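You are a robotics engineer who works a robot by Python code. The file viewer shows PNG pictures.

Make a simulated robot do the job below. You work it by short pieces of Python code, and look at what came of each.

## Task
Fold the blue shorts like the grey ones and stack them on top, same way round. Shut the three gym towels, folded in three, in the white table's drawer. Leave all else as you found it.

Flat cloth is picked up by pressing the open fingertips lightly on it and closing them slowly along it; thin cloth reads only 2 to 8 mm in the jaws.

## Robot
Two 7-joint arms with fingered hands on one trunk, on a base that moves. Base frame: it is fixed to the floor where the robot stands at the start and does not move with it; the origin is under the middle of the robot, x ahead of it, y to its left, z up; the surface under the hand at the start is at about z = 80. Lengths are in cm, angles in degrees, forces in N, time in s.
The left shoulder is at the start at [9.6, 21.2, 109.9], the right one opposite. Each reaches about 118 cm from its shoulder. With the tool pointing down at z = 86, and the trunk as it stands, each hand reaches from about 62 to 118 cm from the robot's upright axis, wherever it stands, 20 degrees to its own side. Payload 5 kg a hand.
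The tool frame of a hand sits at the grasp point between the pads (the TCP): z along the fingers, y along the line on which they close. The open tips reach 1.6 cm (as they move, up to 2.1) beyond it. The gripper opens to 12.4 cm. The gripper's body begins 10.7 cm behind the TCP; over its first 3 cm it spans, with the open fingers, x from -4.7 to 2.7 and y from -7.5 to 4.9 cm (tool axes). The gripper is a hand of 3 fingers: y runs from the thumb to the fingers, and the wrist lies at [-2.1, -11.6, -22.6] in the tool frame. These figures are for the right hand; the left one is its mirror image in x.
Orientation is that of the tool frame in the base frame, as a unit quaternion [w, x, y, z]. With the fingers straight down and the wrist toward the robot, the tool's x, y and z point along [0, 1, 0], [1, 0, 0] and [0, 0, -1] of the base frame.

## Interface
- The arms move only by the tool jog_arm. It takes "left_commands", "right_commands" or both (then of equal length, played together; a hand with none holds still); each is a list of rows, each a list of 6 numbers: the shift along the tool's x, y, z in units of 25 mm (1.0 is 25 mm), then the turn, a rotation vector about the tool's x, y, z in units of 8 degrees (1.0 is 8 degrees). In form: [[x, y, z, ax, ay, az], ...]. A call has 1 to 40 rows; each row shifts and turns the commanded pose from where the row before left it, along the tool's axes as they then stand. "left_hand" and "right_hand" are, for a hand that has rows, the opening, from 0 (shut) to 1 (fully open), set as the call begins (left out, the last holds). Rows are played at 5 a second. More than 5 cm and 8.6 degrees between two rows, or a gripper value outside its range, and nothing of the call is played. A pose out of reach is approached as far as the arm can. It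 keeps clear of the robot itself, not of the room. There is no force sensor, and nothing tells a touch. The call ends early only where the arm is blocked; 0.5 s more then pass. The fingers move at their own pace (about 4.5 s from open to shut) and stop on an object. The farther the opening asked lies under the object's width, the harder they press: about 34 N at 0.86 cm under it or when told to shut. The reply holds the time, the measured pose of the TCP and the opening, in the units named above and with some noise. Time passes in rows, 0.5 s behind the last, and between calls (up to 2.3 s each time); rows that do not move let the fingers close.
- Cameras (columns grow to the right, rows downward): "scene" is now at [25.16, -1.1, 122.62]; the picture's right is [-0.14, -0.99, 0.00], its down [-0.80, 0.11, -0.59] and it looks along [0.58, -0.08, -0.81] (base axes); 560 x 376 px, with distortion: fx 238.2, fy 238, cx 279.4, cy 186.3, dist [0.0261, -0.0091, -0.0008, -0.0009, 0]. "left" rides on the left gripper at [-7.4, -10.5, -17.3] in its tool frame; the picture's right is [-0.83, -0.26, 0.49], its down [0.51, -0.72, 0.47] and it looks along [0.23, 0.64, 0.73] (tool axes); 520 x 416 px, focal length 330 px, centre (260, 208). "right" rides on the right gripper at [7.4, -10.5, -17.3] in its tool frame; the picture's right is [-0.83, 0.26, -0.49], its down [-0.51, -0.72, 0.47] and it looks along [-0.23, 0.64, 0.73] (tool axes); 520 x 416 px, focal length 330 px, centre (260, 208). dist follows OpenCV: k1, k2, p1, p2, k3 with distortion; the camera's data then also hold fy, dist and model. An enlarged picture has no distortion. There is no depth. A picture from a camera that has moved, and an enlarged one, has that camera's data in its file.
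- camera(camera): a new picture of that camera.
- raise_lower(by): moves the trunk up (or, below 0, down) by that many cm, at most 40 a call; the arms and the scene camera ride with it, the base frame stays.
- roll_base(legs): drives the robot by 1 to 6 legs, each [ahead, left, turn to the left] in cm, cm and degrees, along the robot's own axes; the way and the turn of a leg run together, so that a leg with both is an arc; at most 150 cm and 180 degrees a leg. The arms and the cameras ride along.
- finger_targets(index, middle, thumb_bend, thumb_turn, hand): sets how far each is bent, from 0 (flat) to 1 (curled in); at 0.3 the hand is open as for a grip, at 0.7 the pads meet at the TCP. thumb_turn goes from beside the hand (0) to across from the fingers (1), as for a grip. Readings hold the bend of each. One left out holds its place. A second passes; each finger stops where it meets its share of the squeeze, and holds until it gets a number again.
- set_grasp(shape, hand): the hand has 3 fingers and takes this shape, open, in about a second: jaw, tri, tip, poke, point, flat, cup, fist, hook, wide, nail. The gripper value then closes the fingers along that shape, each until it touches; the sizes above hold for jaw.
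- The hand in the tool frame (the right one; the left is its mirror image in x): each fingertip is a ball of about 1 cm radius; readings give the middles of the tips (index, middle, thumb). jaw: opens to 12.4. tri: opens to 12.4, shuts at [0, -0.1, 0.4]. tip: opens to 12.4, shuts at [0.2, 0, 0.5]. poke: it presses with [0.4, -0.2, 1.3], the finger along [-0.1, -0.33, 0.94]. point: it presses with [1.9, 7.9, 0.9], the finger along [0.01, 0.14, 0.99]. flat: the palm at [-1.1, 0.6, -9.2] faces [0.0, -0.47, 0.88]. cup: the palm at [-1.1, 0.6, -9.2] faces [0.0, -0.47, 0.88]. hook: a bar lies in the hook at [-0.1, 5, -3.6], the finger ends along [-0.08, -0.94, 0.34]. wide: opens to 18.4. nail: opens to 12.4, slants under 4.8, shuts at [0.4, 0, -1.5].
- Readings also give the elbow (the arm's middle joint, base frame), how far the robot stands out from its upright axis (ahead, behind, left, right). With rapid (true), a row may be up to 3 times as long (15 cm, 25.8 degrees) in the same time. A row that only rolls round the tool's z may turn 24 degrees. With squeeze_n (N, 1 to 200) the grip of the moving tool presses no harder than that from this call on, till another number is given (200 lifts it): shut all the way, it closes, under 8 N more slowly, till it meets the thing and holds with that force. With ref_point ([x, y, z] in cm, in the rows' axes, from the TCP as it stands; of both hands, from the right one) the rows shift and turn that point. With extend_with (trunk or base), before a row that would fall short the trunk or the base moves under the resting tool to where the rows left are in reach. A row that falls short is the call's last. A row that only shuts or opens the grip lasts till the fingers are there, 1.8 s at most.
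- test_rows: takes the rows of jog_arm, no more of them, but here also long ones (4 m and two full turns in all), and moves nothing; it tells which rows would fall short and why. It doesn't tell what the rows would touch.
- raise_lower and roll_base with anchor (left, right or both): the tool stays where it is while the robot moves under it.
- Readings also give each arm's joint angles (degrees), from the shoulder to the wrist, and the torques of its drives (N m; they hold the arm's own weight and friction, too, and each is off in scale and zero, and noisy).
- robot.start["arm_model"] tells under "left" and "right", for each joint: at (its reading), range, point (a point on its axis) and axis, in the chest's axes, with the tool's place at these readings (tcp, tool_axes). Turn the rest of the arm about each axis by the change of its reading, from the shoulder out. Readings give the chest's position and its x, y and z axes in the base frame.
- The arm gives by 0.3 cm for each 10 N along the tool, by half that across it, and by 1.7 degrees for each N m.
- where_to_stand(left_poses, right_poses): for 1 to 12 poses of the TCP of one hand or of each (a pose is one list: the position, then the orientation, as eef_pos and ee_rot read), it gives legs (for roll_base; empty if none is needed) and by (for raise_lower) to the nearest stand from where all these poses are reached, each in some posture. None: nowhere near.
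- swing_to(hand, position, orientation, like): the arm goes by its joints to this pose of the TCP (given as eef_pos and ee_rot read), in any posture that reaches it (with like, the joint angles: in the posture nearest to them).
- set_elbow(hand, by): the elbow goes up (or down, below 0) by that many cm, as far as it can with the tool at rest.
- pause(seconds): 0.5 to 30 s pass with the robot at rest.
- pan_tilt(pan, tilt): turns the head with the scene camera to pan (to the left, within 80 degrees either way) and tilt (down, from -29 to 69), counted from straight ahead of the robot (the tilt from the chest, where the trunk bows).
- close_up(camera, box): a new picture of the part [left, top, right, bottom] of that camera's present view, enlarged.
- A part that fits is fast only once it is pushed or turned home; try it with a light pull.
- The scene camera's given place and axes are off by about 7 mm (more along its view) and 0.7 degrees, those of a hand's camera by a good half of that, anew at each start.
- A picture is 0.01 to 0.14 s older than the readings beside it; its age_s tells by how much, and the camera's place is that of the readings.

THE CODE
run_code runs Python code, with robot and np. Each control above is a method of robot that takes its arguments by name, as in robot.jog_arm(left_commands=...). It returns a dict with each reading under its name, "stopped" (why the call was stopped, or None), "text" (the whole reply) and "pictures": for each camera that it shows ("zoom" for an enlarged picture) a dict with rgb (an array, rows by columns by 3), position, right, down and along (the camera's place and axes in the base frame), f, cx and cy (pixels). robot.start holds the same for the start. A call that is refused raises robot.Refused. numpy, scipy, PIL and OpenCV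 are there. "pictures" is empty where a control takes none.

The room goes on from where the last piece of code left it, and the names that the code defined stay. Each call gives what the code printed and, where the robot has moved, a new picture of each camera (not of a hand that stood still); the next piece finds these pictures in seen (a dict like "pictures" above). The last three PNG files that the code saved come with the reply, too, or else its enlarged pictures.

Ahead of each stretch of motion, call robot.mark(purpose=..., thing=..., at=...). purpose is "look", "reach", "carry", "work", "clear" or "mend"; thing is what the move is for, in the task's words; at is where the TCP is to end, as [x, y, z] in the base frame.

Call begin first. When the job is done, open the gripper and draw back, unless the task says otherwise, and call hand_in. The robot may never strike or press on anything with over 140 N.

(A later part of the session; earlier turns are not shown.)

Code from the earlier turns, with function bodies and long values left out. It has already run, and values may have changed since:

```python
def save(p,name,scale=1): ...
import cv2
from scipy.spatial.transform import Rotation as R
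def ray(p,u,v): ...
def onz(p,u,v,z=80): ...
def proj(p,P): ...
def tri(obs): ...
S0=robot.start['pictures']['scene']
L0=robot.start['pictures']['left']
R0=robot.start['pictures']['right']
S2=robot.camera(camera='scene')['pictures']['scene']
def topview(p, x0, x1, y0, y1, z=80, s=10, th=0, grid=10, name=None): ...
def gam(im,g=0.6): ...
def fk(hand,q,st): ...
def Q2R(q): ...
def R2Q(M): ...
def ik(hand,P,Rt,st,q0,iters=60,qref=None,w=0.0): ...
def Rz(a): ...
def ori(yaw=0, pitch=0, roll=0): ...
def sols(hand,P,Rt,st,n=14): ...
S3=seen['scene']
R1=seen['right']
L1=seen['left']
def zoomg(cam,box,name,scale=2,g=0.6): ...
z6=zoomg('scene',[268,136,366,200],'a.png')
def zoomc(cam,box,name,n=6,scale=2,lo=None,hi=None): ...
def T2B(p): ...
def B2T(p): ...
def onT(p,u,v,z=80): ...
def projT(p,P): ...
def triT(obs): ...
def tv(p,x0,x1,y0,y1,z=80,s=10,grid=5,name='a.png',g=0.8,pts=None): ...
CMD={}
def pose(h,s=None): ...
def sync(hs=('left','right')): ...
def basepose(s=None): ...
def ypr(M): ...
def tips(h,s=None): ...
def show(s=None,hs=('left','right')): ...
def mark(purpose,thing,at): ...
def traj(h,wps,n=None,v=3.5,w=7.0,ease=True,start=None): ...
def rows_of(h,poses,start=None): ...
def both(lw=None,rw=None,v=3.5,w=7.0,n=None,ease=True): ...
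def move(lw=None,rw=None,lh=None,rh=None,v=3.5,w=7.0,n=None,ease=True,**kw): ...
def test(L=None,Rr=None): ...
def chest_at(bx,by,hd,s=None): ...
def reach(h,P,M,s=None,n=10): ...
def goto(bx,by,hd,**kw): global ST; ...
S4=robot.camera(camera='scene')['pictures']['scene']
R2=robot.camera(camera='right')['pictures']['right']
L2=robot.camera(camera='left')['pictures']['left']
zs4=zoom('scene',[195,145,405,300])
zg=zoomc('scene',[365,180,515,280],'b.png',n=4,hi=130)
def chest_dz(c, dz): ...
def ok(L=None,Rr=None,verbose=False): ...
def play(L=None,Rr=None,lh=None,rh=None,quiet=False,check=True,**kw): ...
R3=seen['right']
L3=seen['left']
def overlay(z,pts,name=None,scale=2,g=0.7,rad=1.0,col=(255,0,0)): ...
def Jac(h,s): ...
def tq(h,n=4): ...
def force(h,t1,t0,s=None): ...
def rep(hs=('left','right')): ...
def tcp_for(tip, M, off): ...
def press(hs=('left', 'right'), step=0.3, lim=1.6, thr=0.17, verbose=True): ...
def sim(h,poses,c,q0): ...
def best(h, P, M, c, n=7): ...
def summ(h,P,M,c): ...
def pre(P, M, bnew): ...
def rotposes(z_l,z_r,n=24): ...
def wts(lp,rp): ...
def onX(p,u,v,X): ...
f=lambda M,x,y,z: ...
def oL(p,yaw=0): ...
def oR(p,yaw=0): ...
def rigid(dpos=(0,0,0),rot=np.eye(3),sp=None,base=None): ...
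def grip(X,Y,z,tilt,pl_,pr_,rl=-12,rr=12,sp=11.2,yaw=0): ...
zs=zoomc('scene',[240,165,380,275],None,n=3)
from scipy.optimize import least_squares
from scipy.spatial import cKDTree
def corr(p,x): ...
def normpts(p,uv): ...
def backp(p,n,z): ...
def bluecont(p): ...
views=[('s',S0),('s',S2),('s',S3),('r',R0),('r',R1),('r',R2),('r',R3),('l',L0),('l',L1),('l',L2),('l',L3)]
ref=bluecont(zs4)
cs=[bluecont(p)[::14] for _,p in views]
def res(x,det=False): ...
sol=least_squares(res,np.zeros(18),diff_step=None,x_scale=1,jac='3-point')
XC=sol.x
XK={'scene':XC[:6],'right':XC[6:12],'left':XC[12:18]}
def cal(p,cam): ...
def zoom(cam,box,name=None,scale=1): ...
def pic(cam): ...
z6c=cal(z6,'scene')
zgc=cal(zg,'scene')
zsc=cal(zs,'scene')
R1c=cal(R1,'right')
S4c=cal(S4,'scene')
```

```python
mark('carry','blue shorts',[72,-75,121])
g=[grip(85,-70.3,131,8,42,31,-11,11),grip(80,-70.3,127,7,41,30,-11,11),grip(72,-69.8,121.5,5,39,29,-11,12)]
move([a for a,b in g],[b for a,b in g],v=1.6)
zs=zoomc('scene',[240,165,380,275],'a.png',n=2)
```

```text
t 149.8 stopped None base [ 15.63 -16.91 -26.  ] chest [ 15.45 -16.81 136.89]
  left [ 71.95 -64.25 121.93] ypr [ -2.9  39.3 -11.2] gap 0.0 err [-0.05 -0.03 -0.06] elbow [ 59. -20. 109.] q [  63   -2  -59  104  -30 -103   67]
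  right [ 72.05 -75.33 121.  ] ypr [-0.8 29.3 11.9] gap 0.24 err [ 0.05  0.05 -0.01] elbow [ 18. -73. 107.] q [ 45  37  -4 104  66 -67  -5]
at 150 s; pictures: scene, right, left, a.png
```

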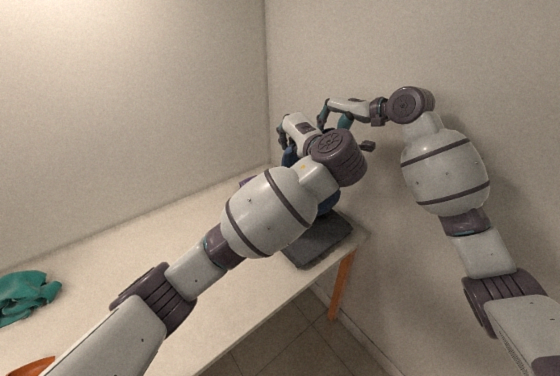

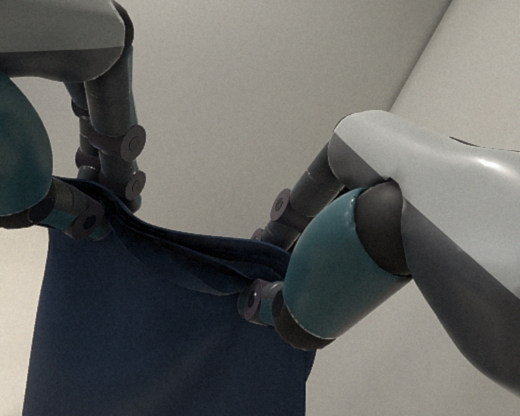

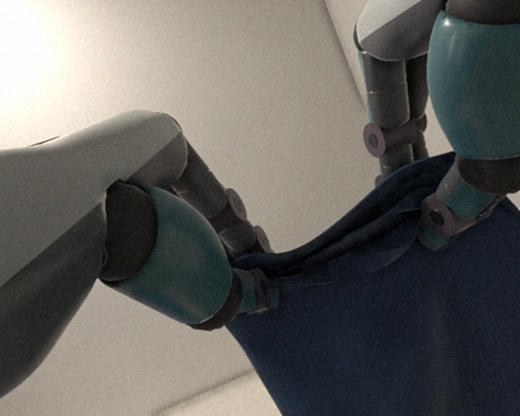

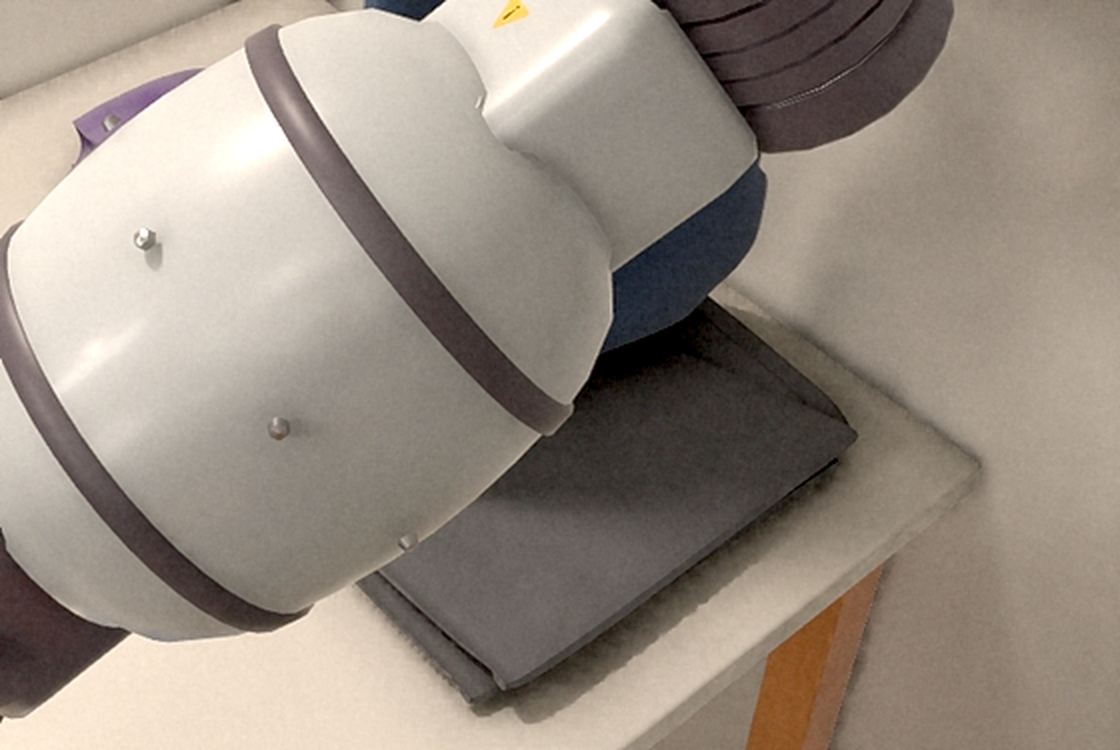

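```python
g=[grip(62,-69,113.5,2,38,28,-12,13),grip(52,-68.2,104,0,38,28,-13,14)]
mark('carry','blue shorts',[52,-73.8,104])
move([a for a,b in g],[b for a,b in g],v=1.8)
ST=robot.pan_tilt(pan=-18,tilt=46)
Sn=pic('scene');print(projT(Sn,[[86,-59,82],[60,-88,82],[60,-59,82],[80,-89,82]]))
```

```text
t 154.3 stopped None base [ 15.63 -16.91 -26.  ] chest [ 15.46 -16.81 136.9 ]
  left [ 51.93 -62.7  103.98] ypr [ -2.8  38.1 -13.4] gap 0.0 err [-0.07 -0.1  -0.02] elbow [ 52. -18. 101.] q [  52   -3  -83  108  -40 -114   85]
  right [ 52.09 -73.74 103.98] ypr [-1.2 28.  14.2] gap 0.24 err [ 0.09  0.06 -0.02] elbow [ -5. -64.  99.] q [  6  38  18 118  78 -60 -20]
[[237.53 190.17]
 [331.98 186.25]
 [282.41 227.77]
 [297.84 163.09]]
at 155 s; pictures: scene, right, left
```

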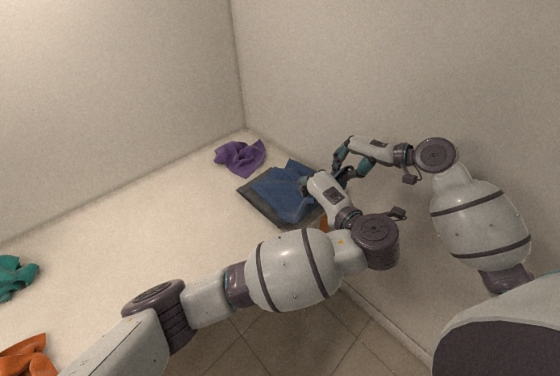

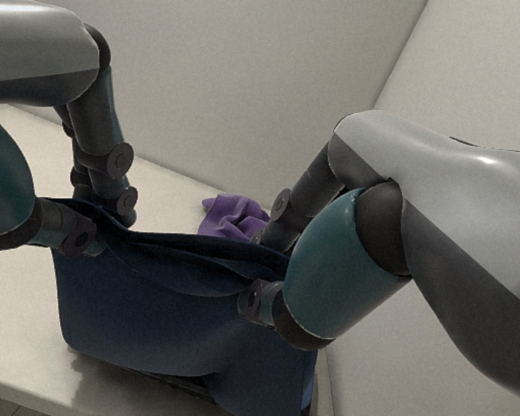

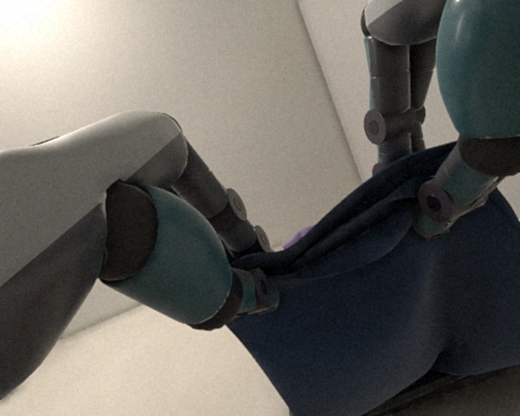

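```python
zs=zoomc('scene',[228,148,348,238],'a.png',n=3)
G=[[86.5,-78.1],[60,-87.4],[60.2,-59.8],[86.5,-59],[79.5,-88]]
tv([zs],52,95,-97,-52,z=82.7,s=20,name='b.png',pts=G)
```

```text
at 155 s; pictures: a.png, b.png
```

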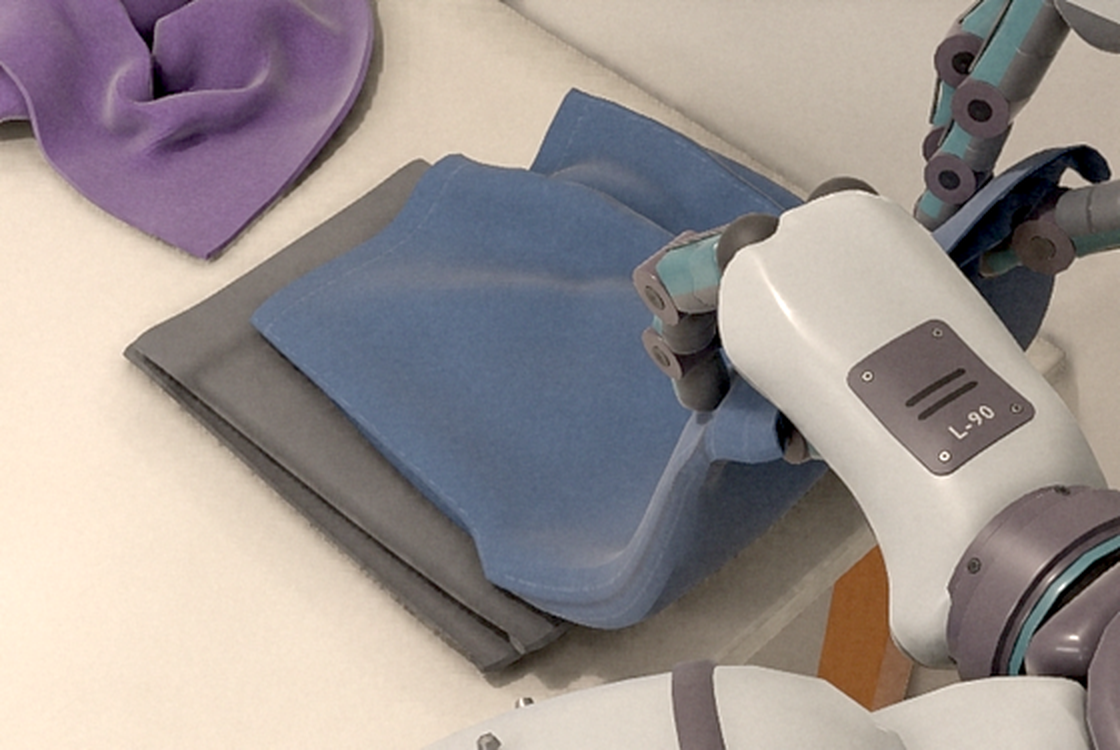

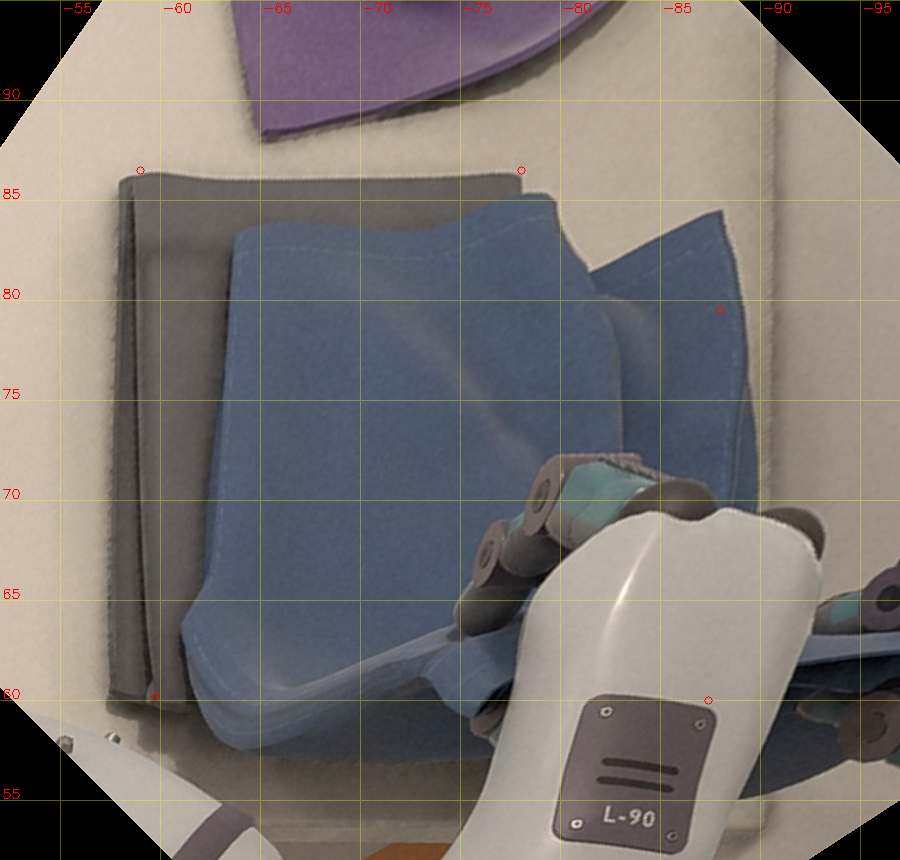

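```python
g=[grip(45.5,-66.3,103.5,0,45,35,-13,14)]
move([a for a,b in g],[b for a,b in g],v=1.3)
zs=zoomc('scene',[228,148,348,238],'a.png',n=2);tv([zs],52,95,-97,-52,z=82.7,s=20,name='b.png',pts=G)
```

```text
t 157.3 stopped None base [ 15.63 -16.91 -26.  ] chest [ 15.48 -16.8  136.88]
  left [ 45.43 -60.77 103.48] ypr [ -2.7  44.8 -13.1] gap 0.0 err [-0.07 -0.07 -0.02] elbow [ 46. -17.  97.] q [  43   -6  -86  108  -57 -114   79]
  right [ 45.58 -71.85 103.41] ypr [-0.9 35.  13.8] gap 0.24 err [ 0.08  0.05 -0.09] elbow [-11. -57.  97.] q [ -6  32  28 123  86 -58 -31]
at 158 s; pictures: scene, right, left, a.png, b.png
```

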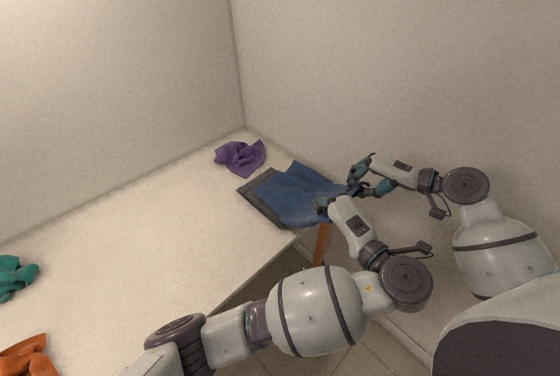

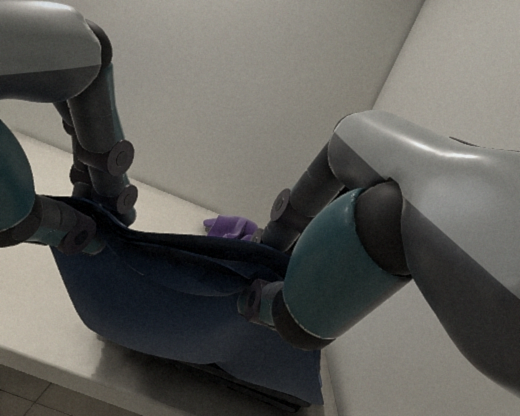

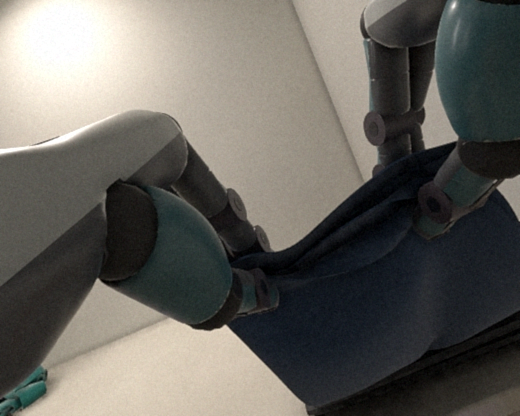

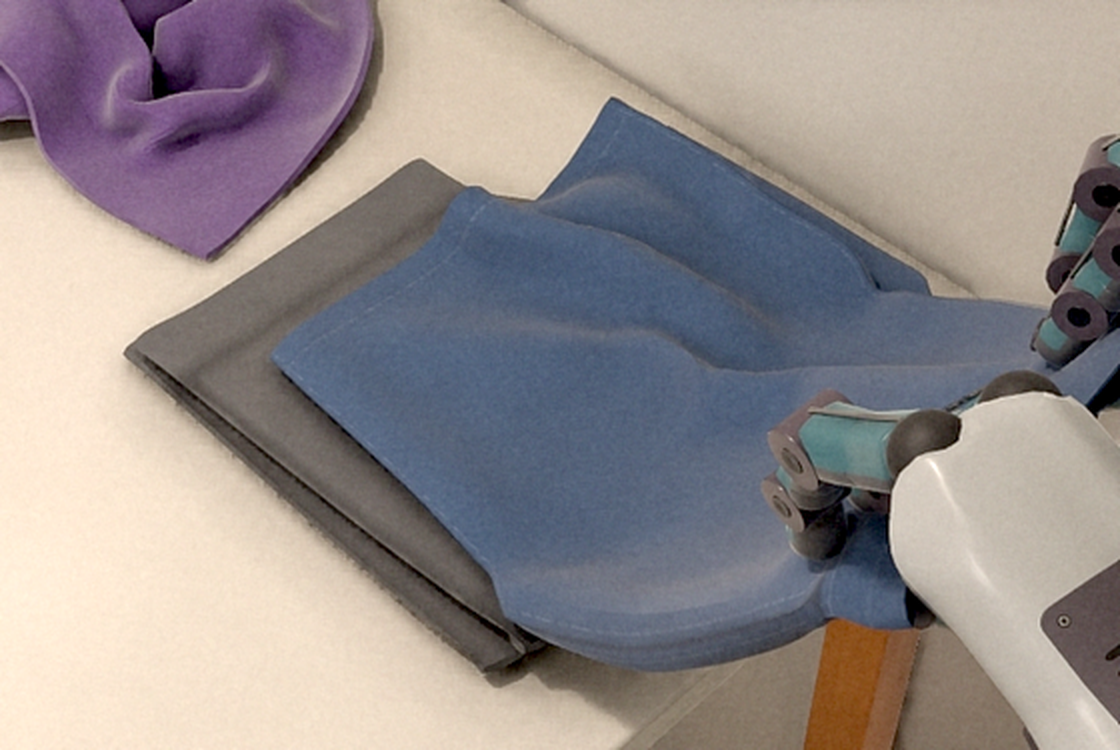

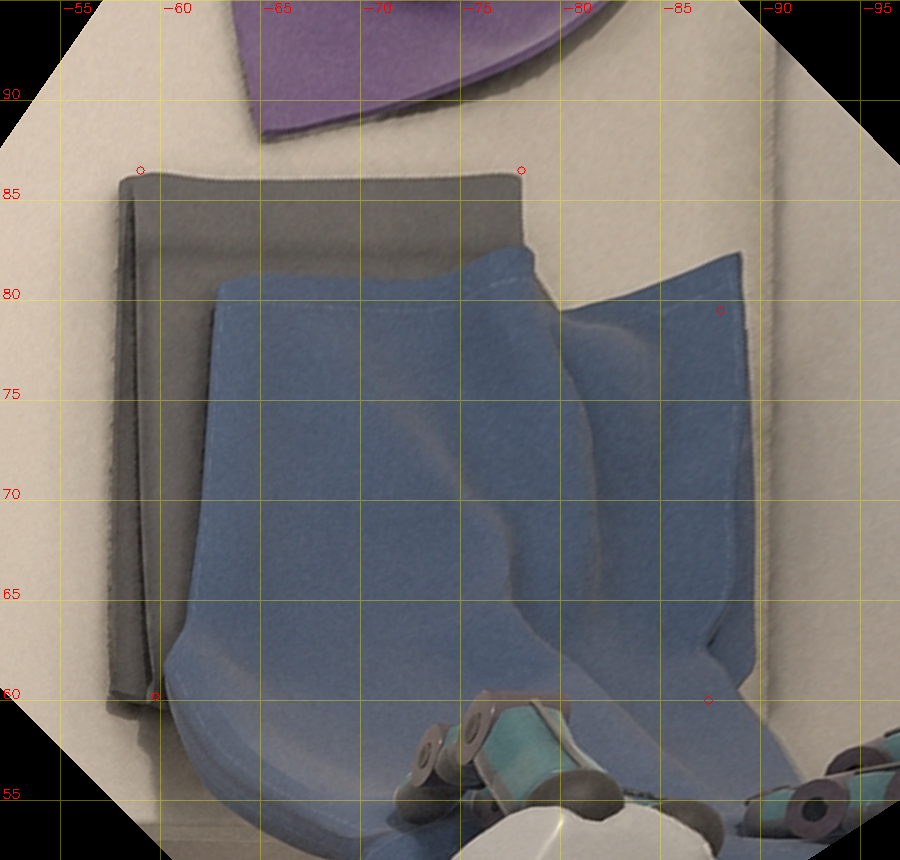

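```python
g=[grip(55,-67,105.5,0,40,33,-13,14),grip(66,-67.6,103.5,0,26,19,-14,15),grip(77,-67.8,95,0,8,0,-15,15),grip(82,-67.8,87,0,-6,-14,-15,15)]
mark('work','blue shorts',[82,-73.4,87])
move([a for a,b in g],[b for a,b in g],v=2)
zs=zoomc('scene',[228,148,348,238],'a.png',n=2)
```

```text
t 163.4 stopped None base [ 15.63 -16.91 -26.  ] chest [ 15.47 -16.8  136.85]
  left [ 81.94 -62.3   87.08] ypr [ -2.9  -5.9 -15.2] gap 0.0 err [-0.06 -0.1   0.08] elbow [ 56. -14. 102.] q [ 52   3 -45  76   6 -79  72]
  right [ 82.02 -73.26  87.  ] ypr [ -0.9 -13.9  15. ] gap 0.24 err [ 0.02  0.14 -0.  ] elbow [ 34. -66. 109.] q [ 59  20 -27  55  52 -77 -11]
at 164 s; pictures: scene, right, left, a.png
```

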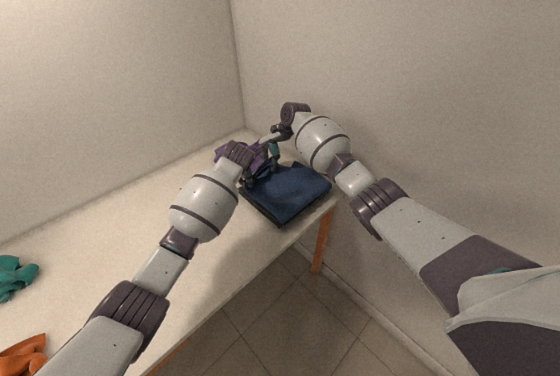

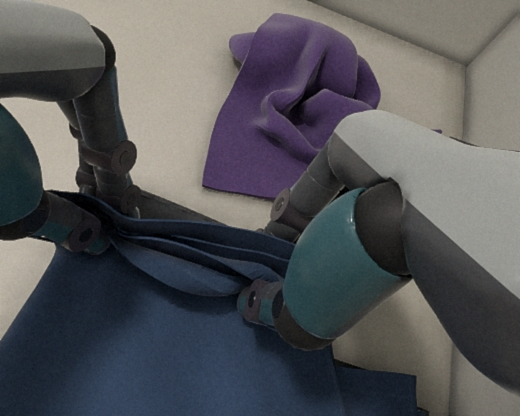

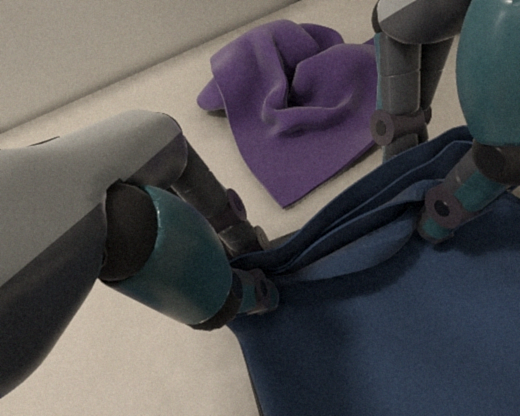

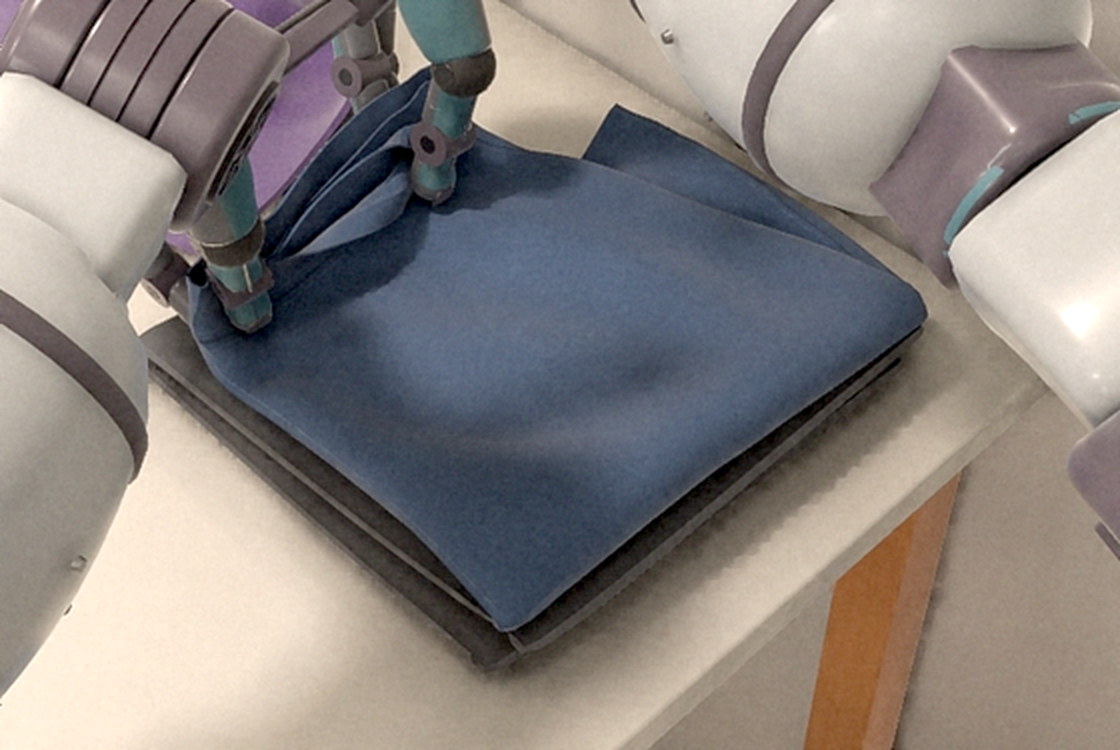

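```python
g=[grip(82.6,-67.8,85.6,0,-6,-12,-15,15)]
move([a for a,b in g],[b for a,b in g],n=2,quiet=True)
mark('clear','blue shorts',[89,-73,93])
g=[grip(83.8,-67.8,85.7,0,-2,-6,-15,15)]
L,Rr=both([a for a,b in g],[b for a,b in g],n=6,ease=False);play(L,Rr,lh=0.33,rh=0.33,quiet=True)
g=[grip(86,-67.8,85.5,0,6,2,-15,15,sp=11.6),grip(90,-68,85.4,0,9,5,-14,14,sp=12),grip(90.3,-67.5,88,0,10,6,-14,14,sp=12),grip(86,-62,99,0,14,12,-12,12,sp=17)]
move([a for a,b in g],[b for a,b in g],v=1.8)
zs=zoomc('scene',[228,148,348,238],'a.png',n=2);tv([zs],52,95,-97,-52,z=83.3,s=20,name='b.png',pts=G)
```

```text
t 169.8 stopped None base [ 15.63 -16.91 -26.  ] chest [ 15.44 -16.78 136.9 ]
  left [ 85.95 -53.49  99.06] ypr [ -3.   14.1 -12.1] gap 4.1 err [-0.05  0.01  0.06] elbow [ 60.  -5. 103.] q [ 52  14 -48  96  -5 -85  71]
  right [ 85.93 -70.53  99.05] ypr [-1.1 12.2 12. ] gap 4.25 err [-0.07 -0.03  0.05] elbow [ 29. -66. 105.] q [ 51  23 -20  78  52 -64  -9]
at 170 s; pictures: scene, right, left, a.png, b.png
```

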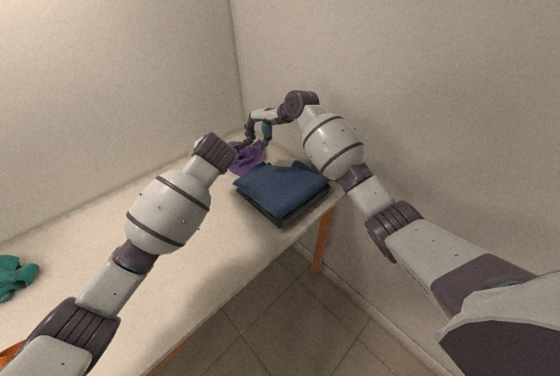

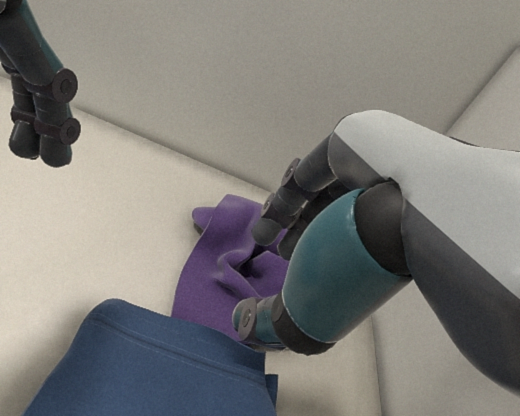

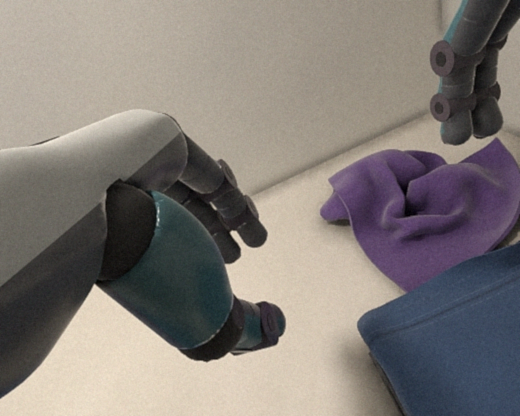

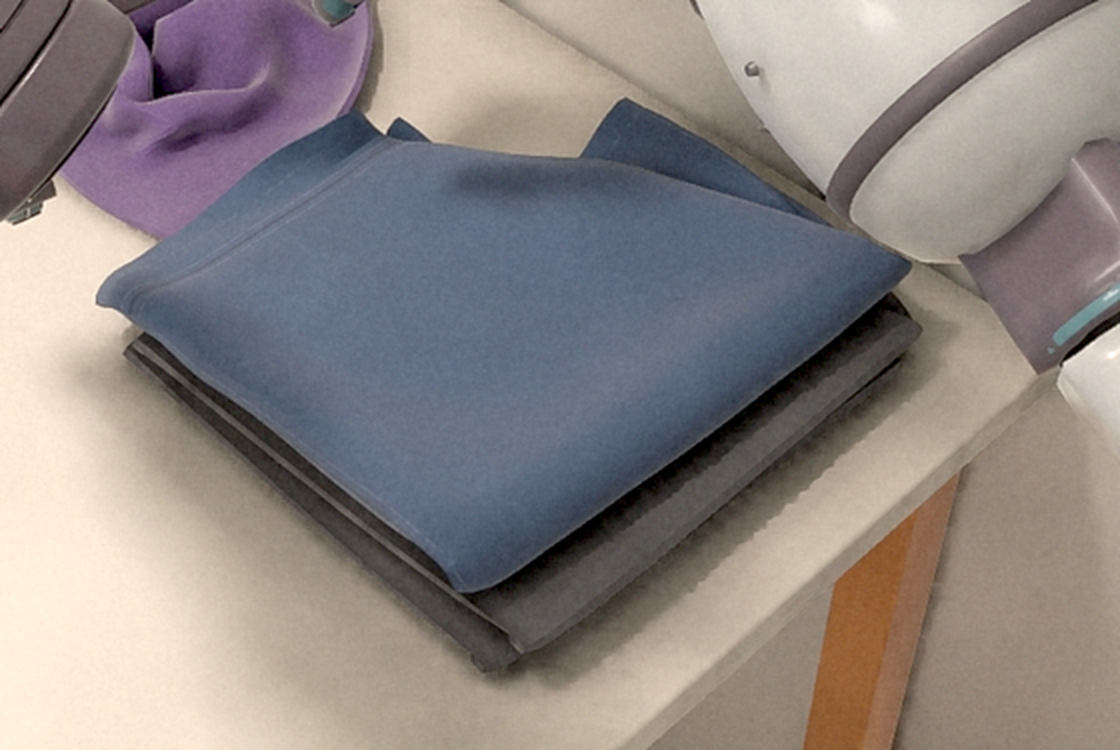

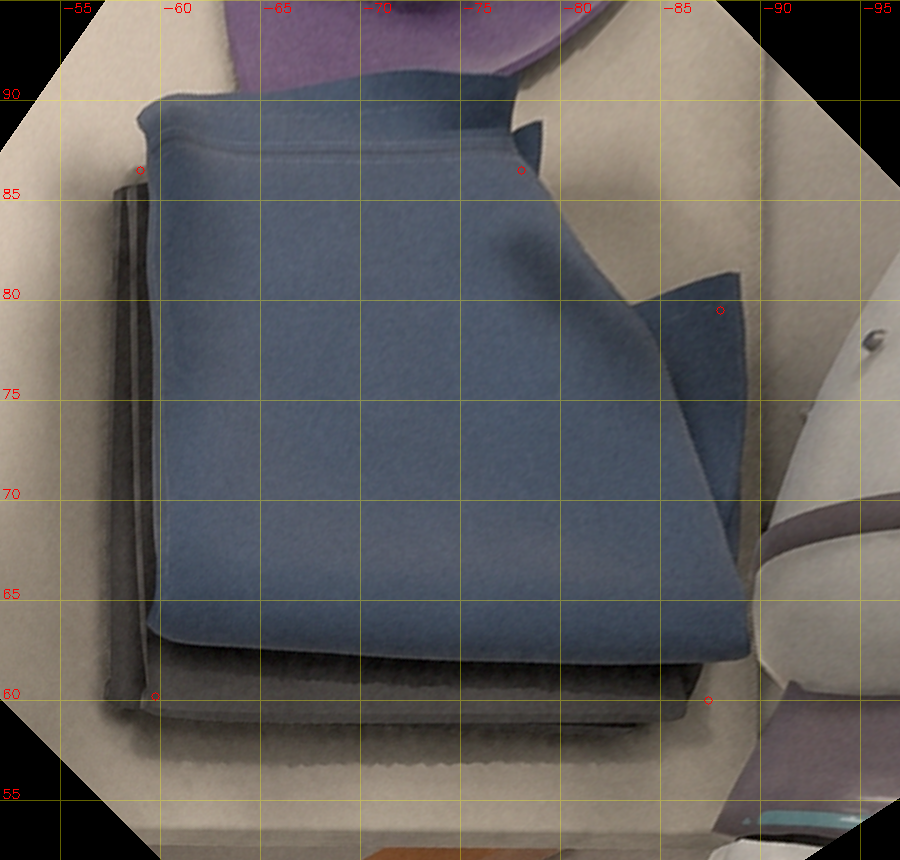

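```python
th3=[0,-3.1,0.35]
Ml=ori(-8,16,-10);Mr=ori(-3,14,6)
f=lambda M,x,y,z:(tcp_for([x,y,z],M,th3),M)
mark('mend','blue shorts',f(Mr,66,-78,84)[0])
move([f(Ml,72,-62,92),f(Ml,70,-63.5,85.1)],[f(Mr,72,-77,92),f(Mr,70,-78,84.6)],v=2.8)
t0={h:np.array(ST[h+'_joint torques']) for h in ('left','right')}
print(press(step=0.3,lim=1.8,thr=0.13));print(tips('left'),tips('right'))
```

```text
t 172.3 stopped None base [ 15.63 -16.91 -26.  ] chest [ 15.39 -16.69 136.9 ]
  left [ 72.86 -63.77  86.58] ypr [ -7.8  15.8 -10.1] gap 4.1 err [-0.    0.07  0.29] elbow [ 53. -12.  98.] q [ 46   3 -60  86 -18 -81  80]
  right [ 72.84 -78.12  85.83] ypr [-2.9 13.9  6. ] gap 4.24 err [-0.08  0.07  0.14] elbow [ 15. -67. 100.] q [ 33  31 -14  84  55 -52 -18]
left cmd z 85.99 lag 0.4 F [-0.2  0.2  4.7]
right cmd z 85.39 lag 0.21 F [ 0.4 -0.8  4.1]
{'left': True, 'right': True}
[[ 75.55 -64.96  86.98]
 [ 76.03 -62.84  86.6 ]
 [ 70.07 -63.46  85.49]] [[ 75.93 -77.48  86.  ]
 [ 75.86 -79.86  85.87]
 [ 70.02 -77.91  84.64]]
at 173 s; pictures: scene, right, left
```

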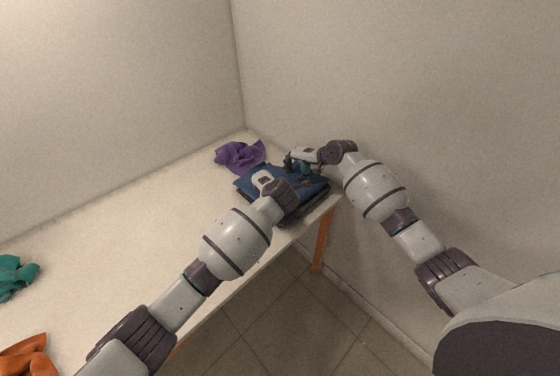

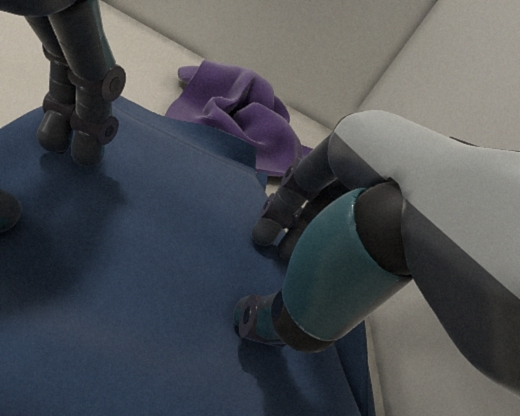

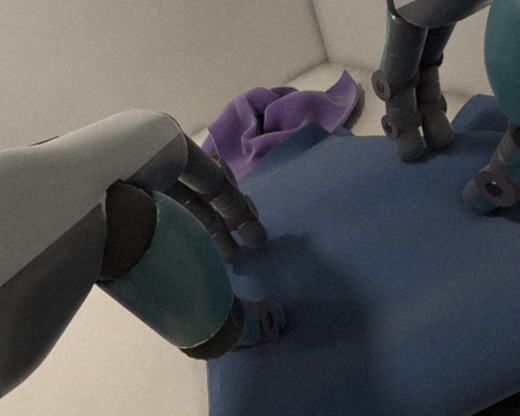

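```python
move([(CMD['left'][0]+[0,0,0.25],None),(CMD['left'][0]+[-2.1,0,0.25],None)],[(CMD['right'][0]+[0,0,0.02],None),(CMD['right'][0]+[-2.1,0,0.02],None)],n=5)
zs=zoomc('scene',[228,148,348,238],'a.png',n=2);tv([zs],52,95,-97,-52,z=83.3,s=20,name='b.png',pts=G)
```

```text
t 174.5 stopped None base [ 15.63 -16.91 -26.  ] chest [ 15.43 -16.73 136.86]
  left [ 70.84 -63.81  86.54] ypr [ -7.8  15.9 -10.2] gap 4.12 err [0.07 0.03 0.3 ] elbow [ 52. -12.  98.] q [ 45   3 -60  88 -19 -82  80]
  right [ 70.76 -78.2   85.51] ypr [-3.  13.9  6. ] gap 3.77 err [-0.06 -0.01  0.1 ] elbow [ 13. -67. 100.] q [ 31  33 -13  86  55 -52 -18]
at 175 s; pictures: scene, right, left, a.png, b.png
```

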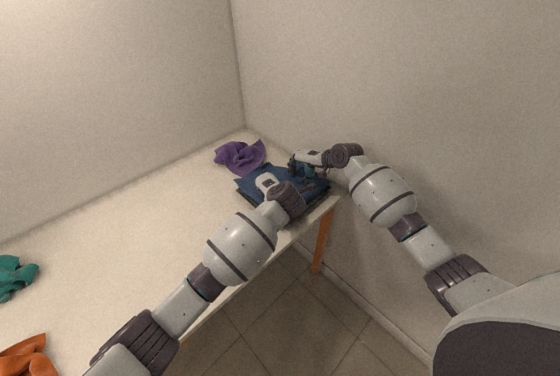

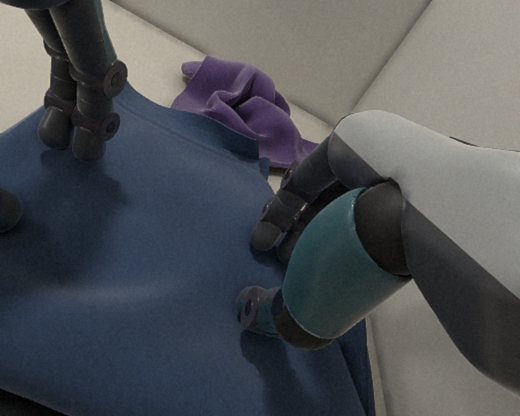

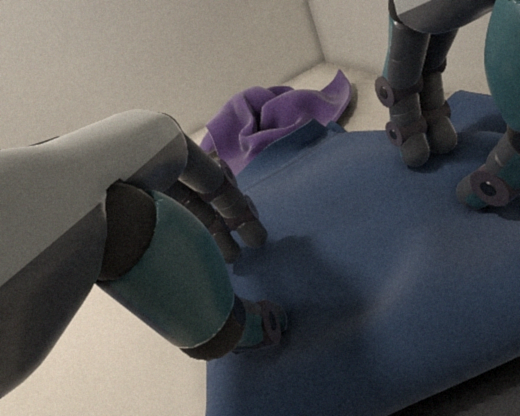

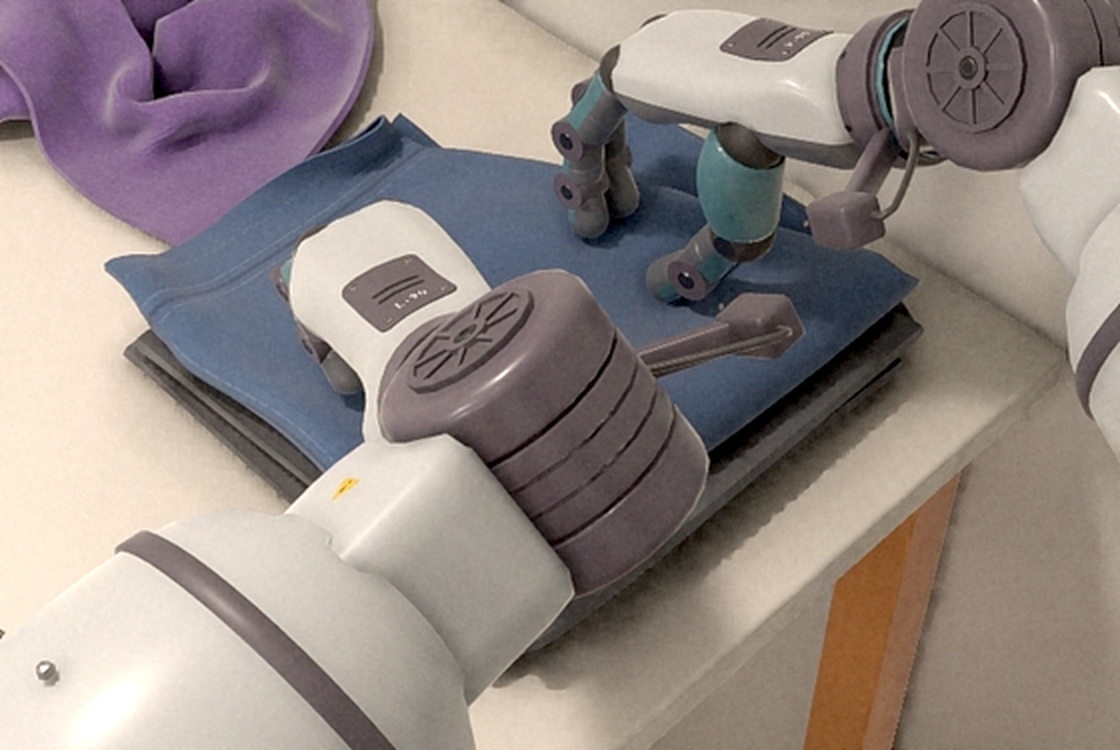

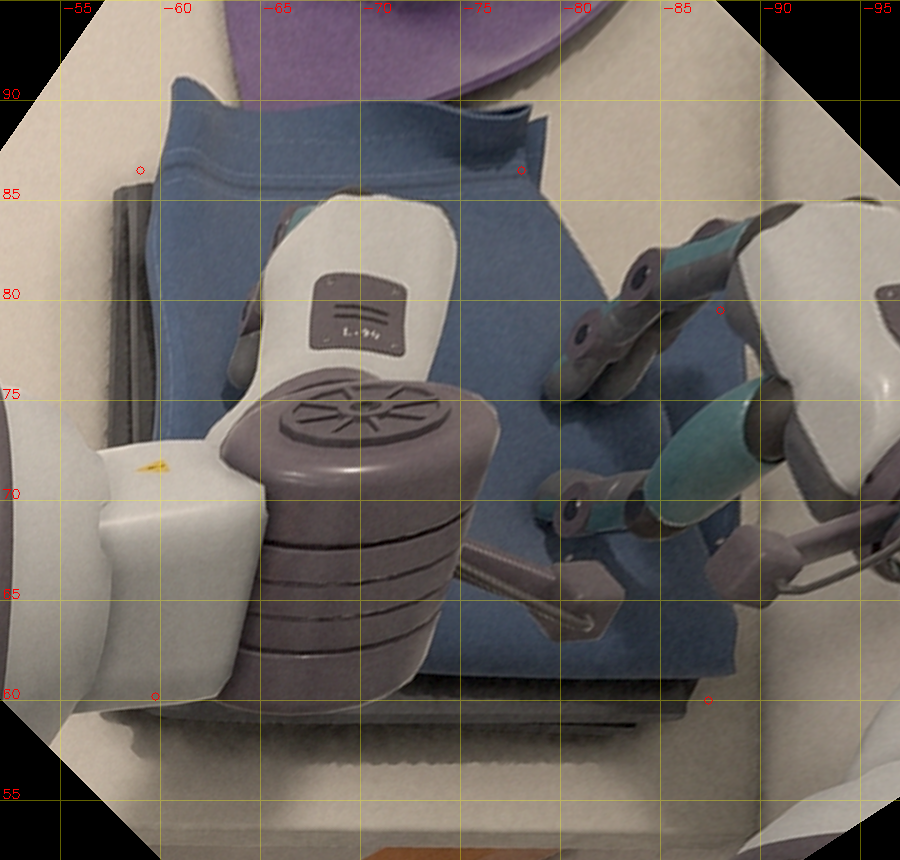

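```python
mark('clear','blue shorts',[90,-66,102])
move([(CMD['left'][0]+[0,0,5],None),([80,-42,100],ori(-25,15,-5))],[(CMD['right'][0]+[0,0,5],None),([88,-66,102],ori(-3,14,6))],v=3.2)
zs=zoomc('scene',[228,148,348,238],'a.png',n=2);tv([zs],52,95,-97,-52,z=84,s=20,name='b.png',pts=G)
```

```text
t 178.0 stopped None base [ 15.63 -16.91 -26.  ] chest [ 15.42 -16.79 136.93]
  left [ 80.01 -41.97 100.09] ypr [-25.2  15.   -4.7] gap 4.24 err [0.01 0.03 0.09] elbow [ 60.  10. 104.] q [ 46  32 -48 117  10 -80  57]
  right [ 87.96 -65.99 101.94] ypr [-3.  14.   5.9] gap 4.07 err [-0.04  0.01 -0.06] elbow [ 30. -65. 105.] q [ 52  20 -23  84  40 -64   0]
at 178 s; pictures: scene, right, left, a.png, b.png
```

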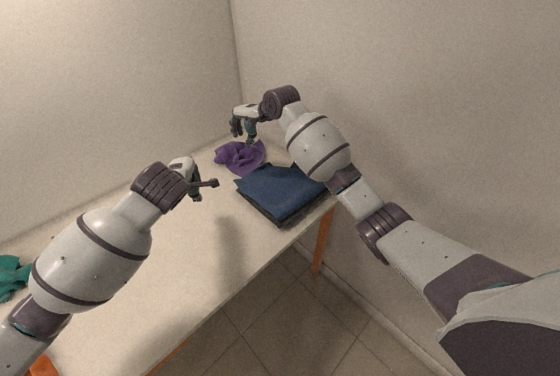

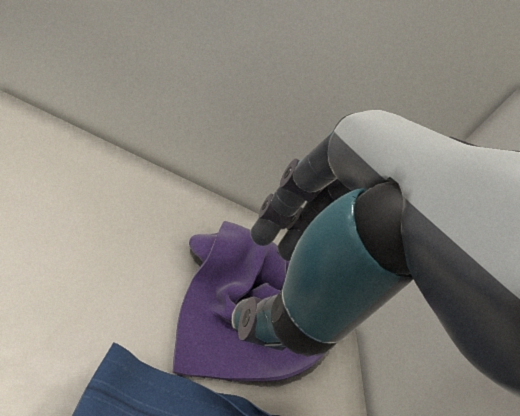

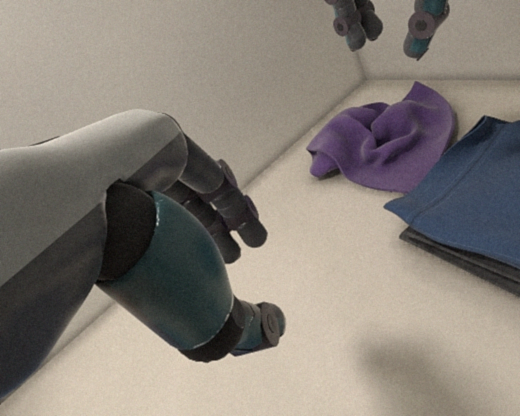

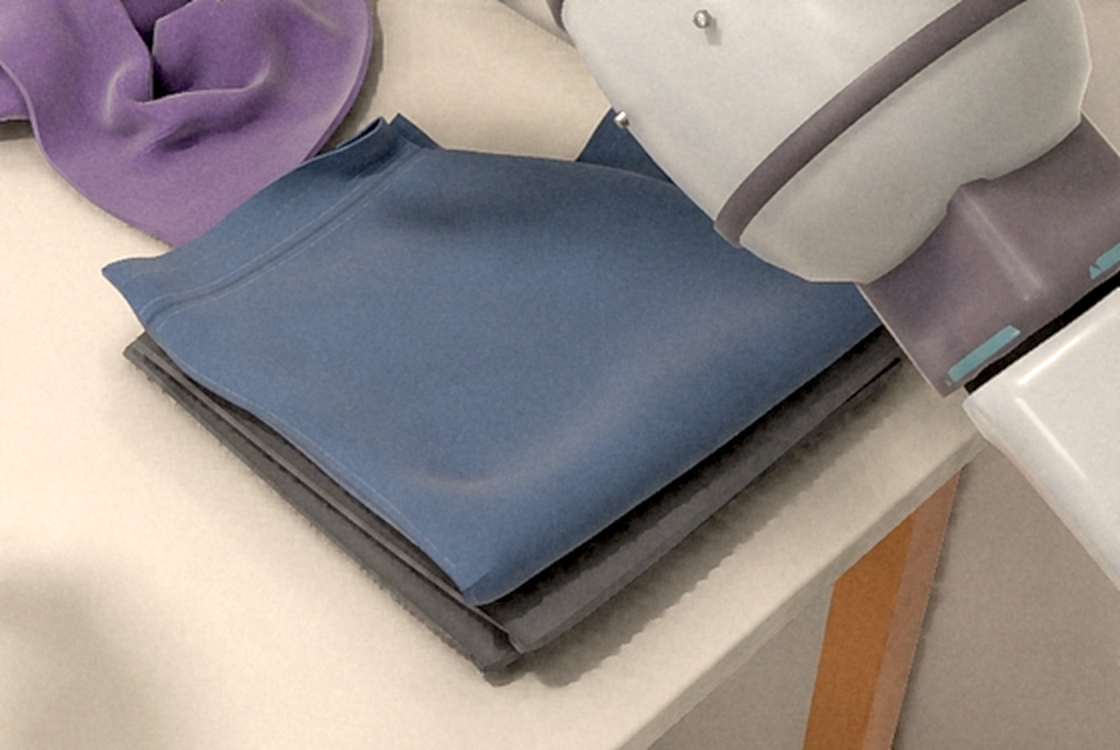

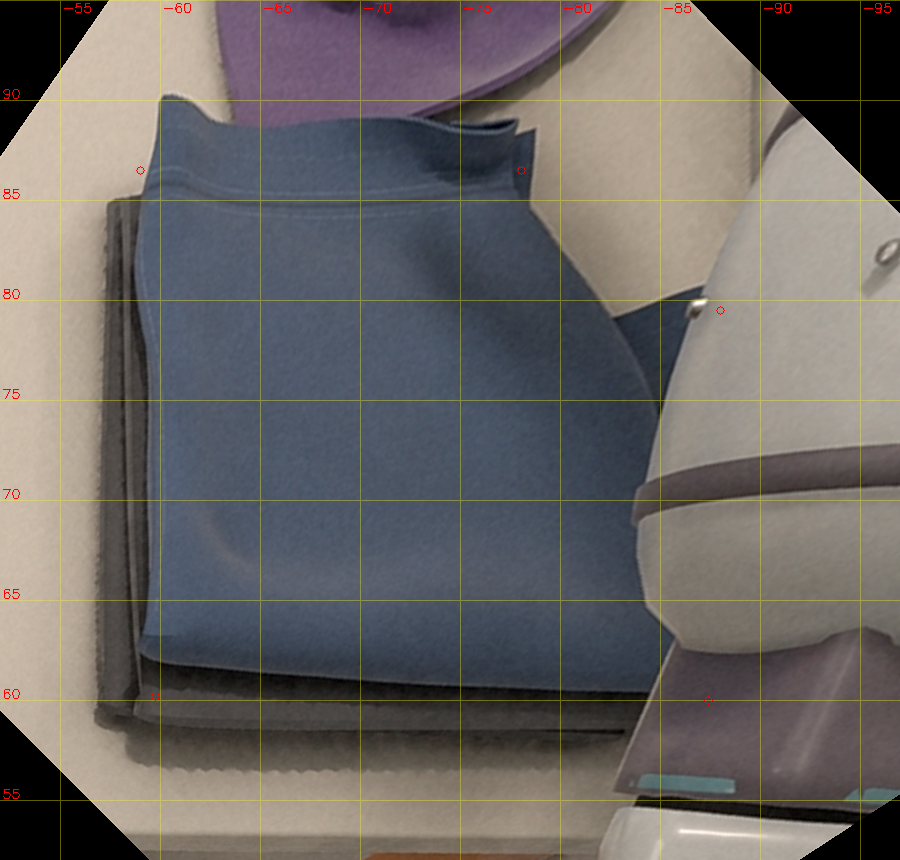

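```python
zp1=zoomc('scene',[208,130,276,184],'a.png',n=3);zp2=zoomc('left',[295,70,470,205],'b.png',n=3);zp3=zoomc('right',[165,210,345,395],'c.png',n=3)
```

```text
at 178 s; pictures: a.png, b.png, c.png
```

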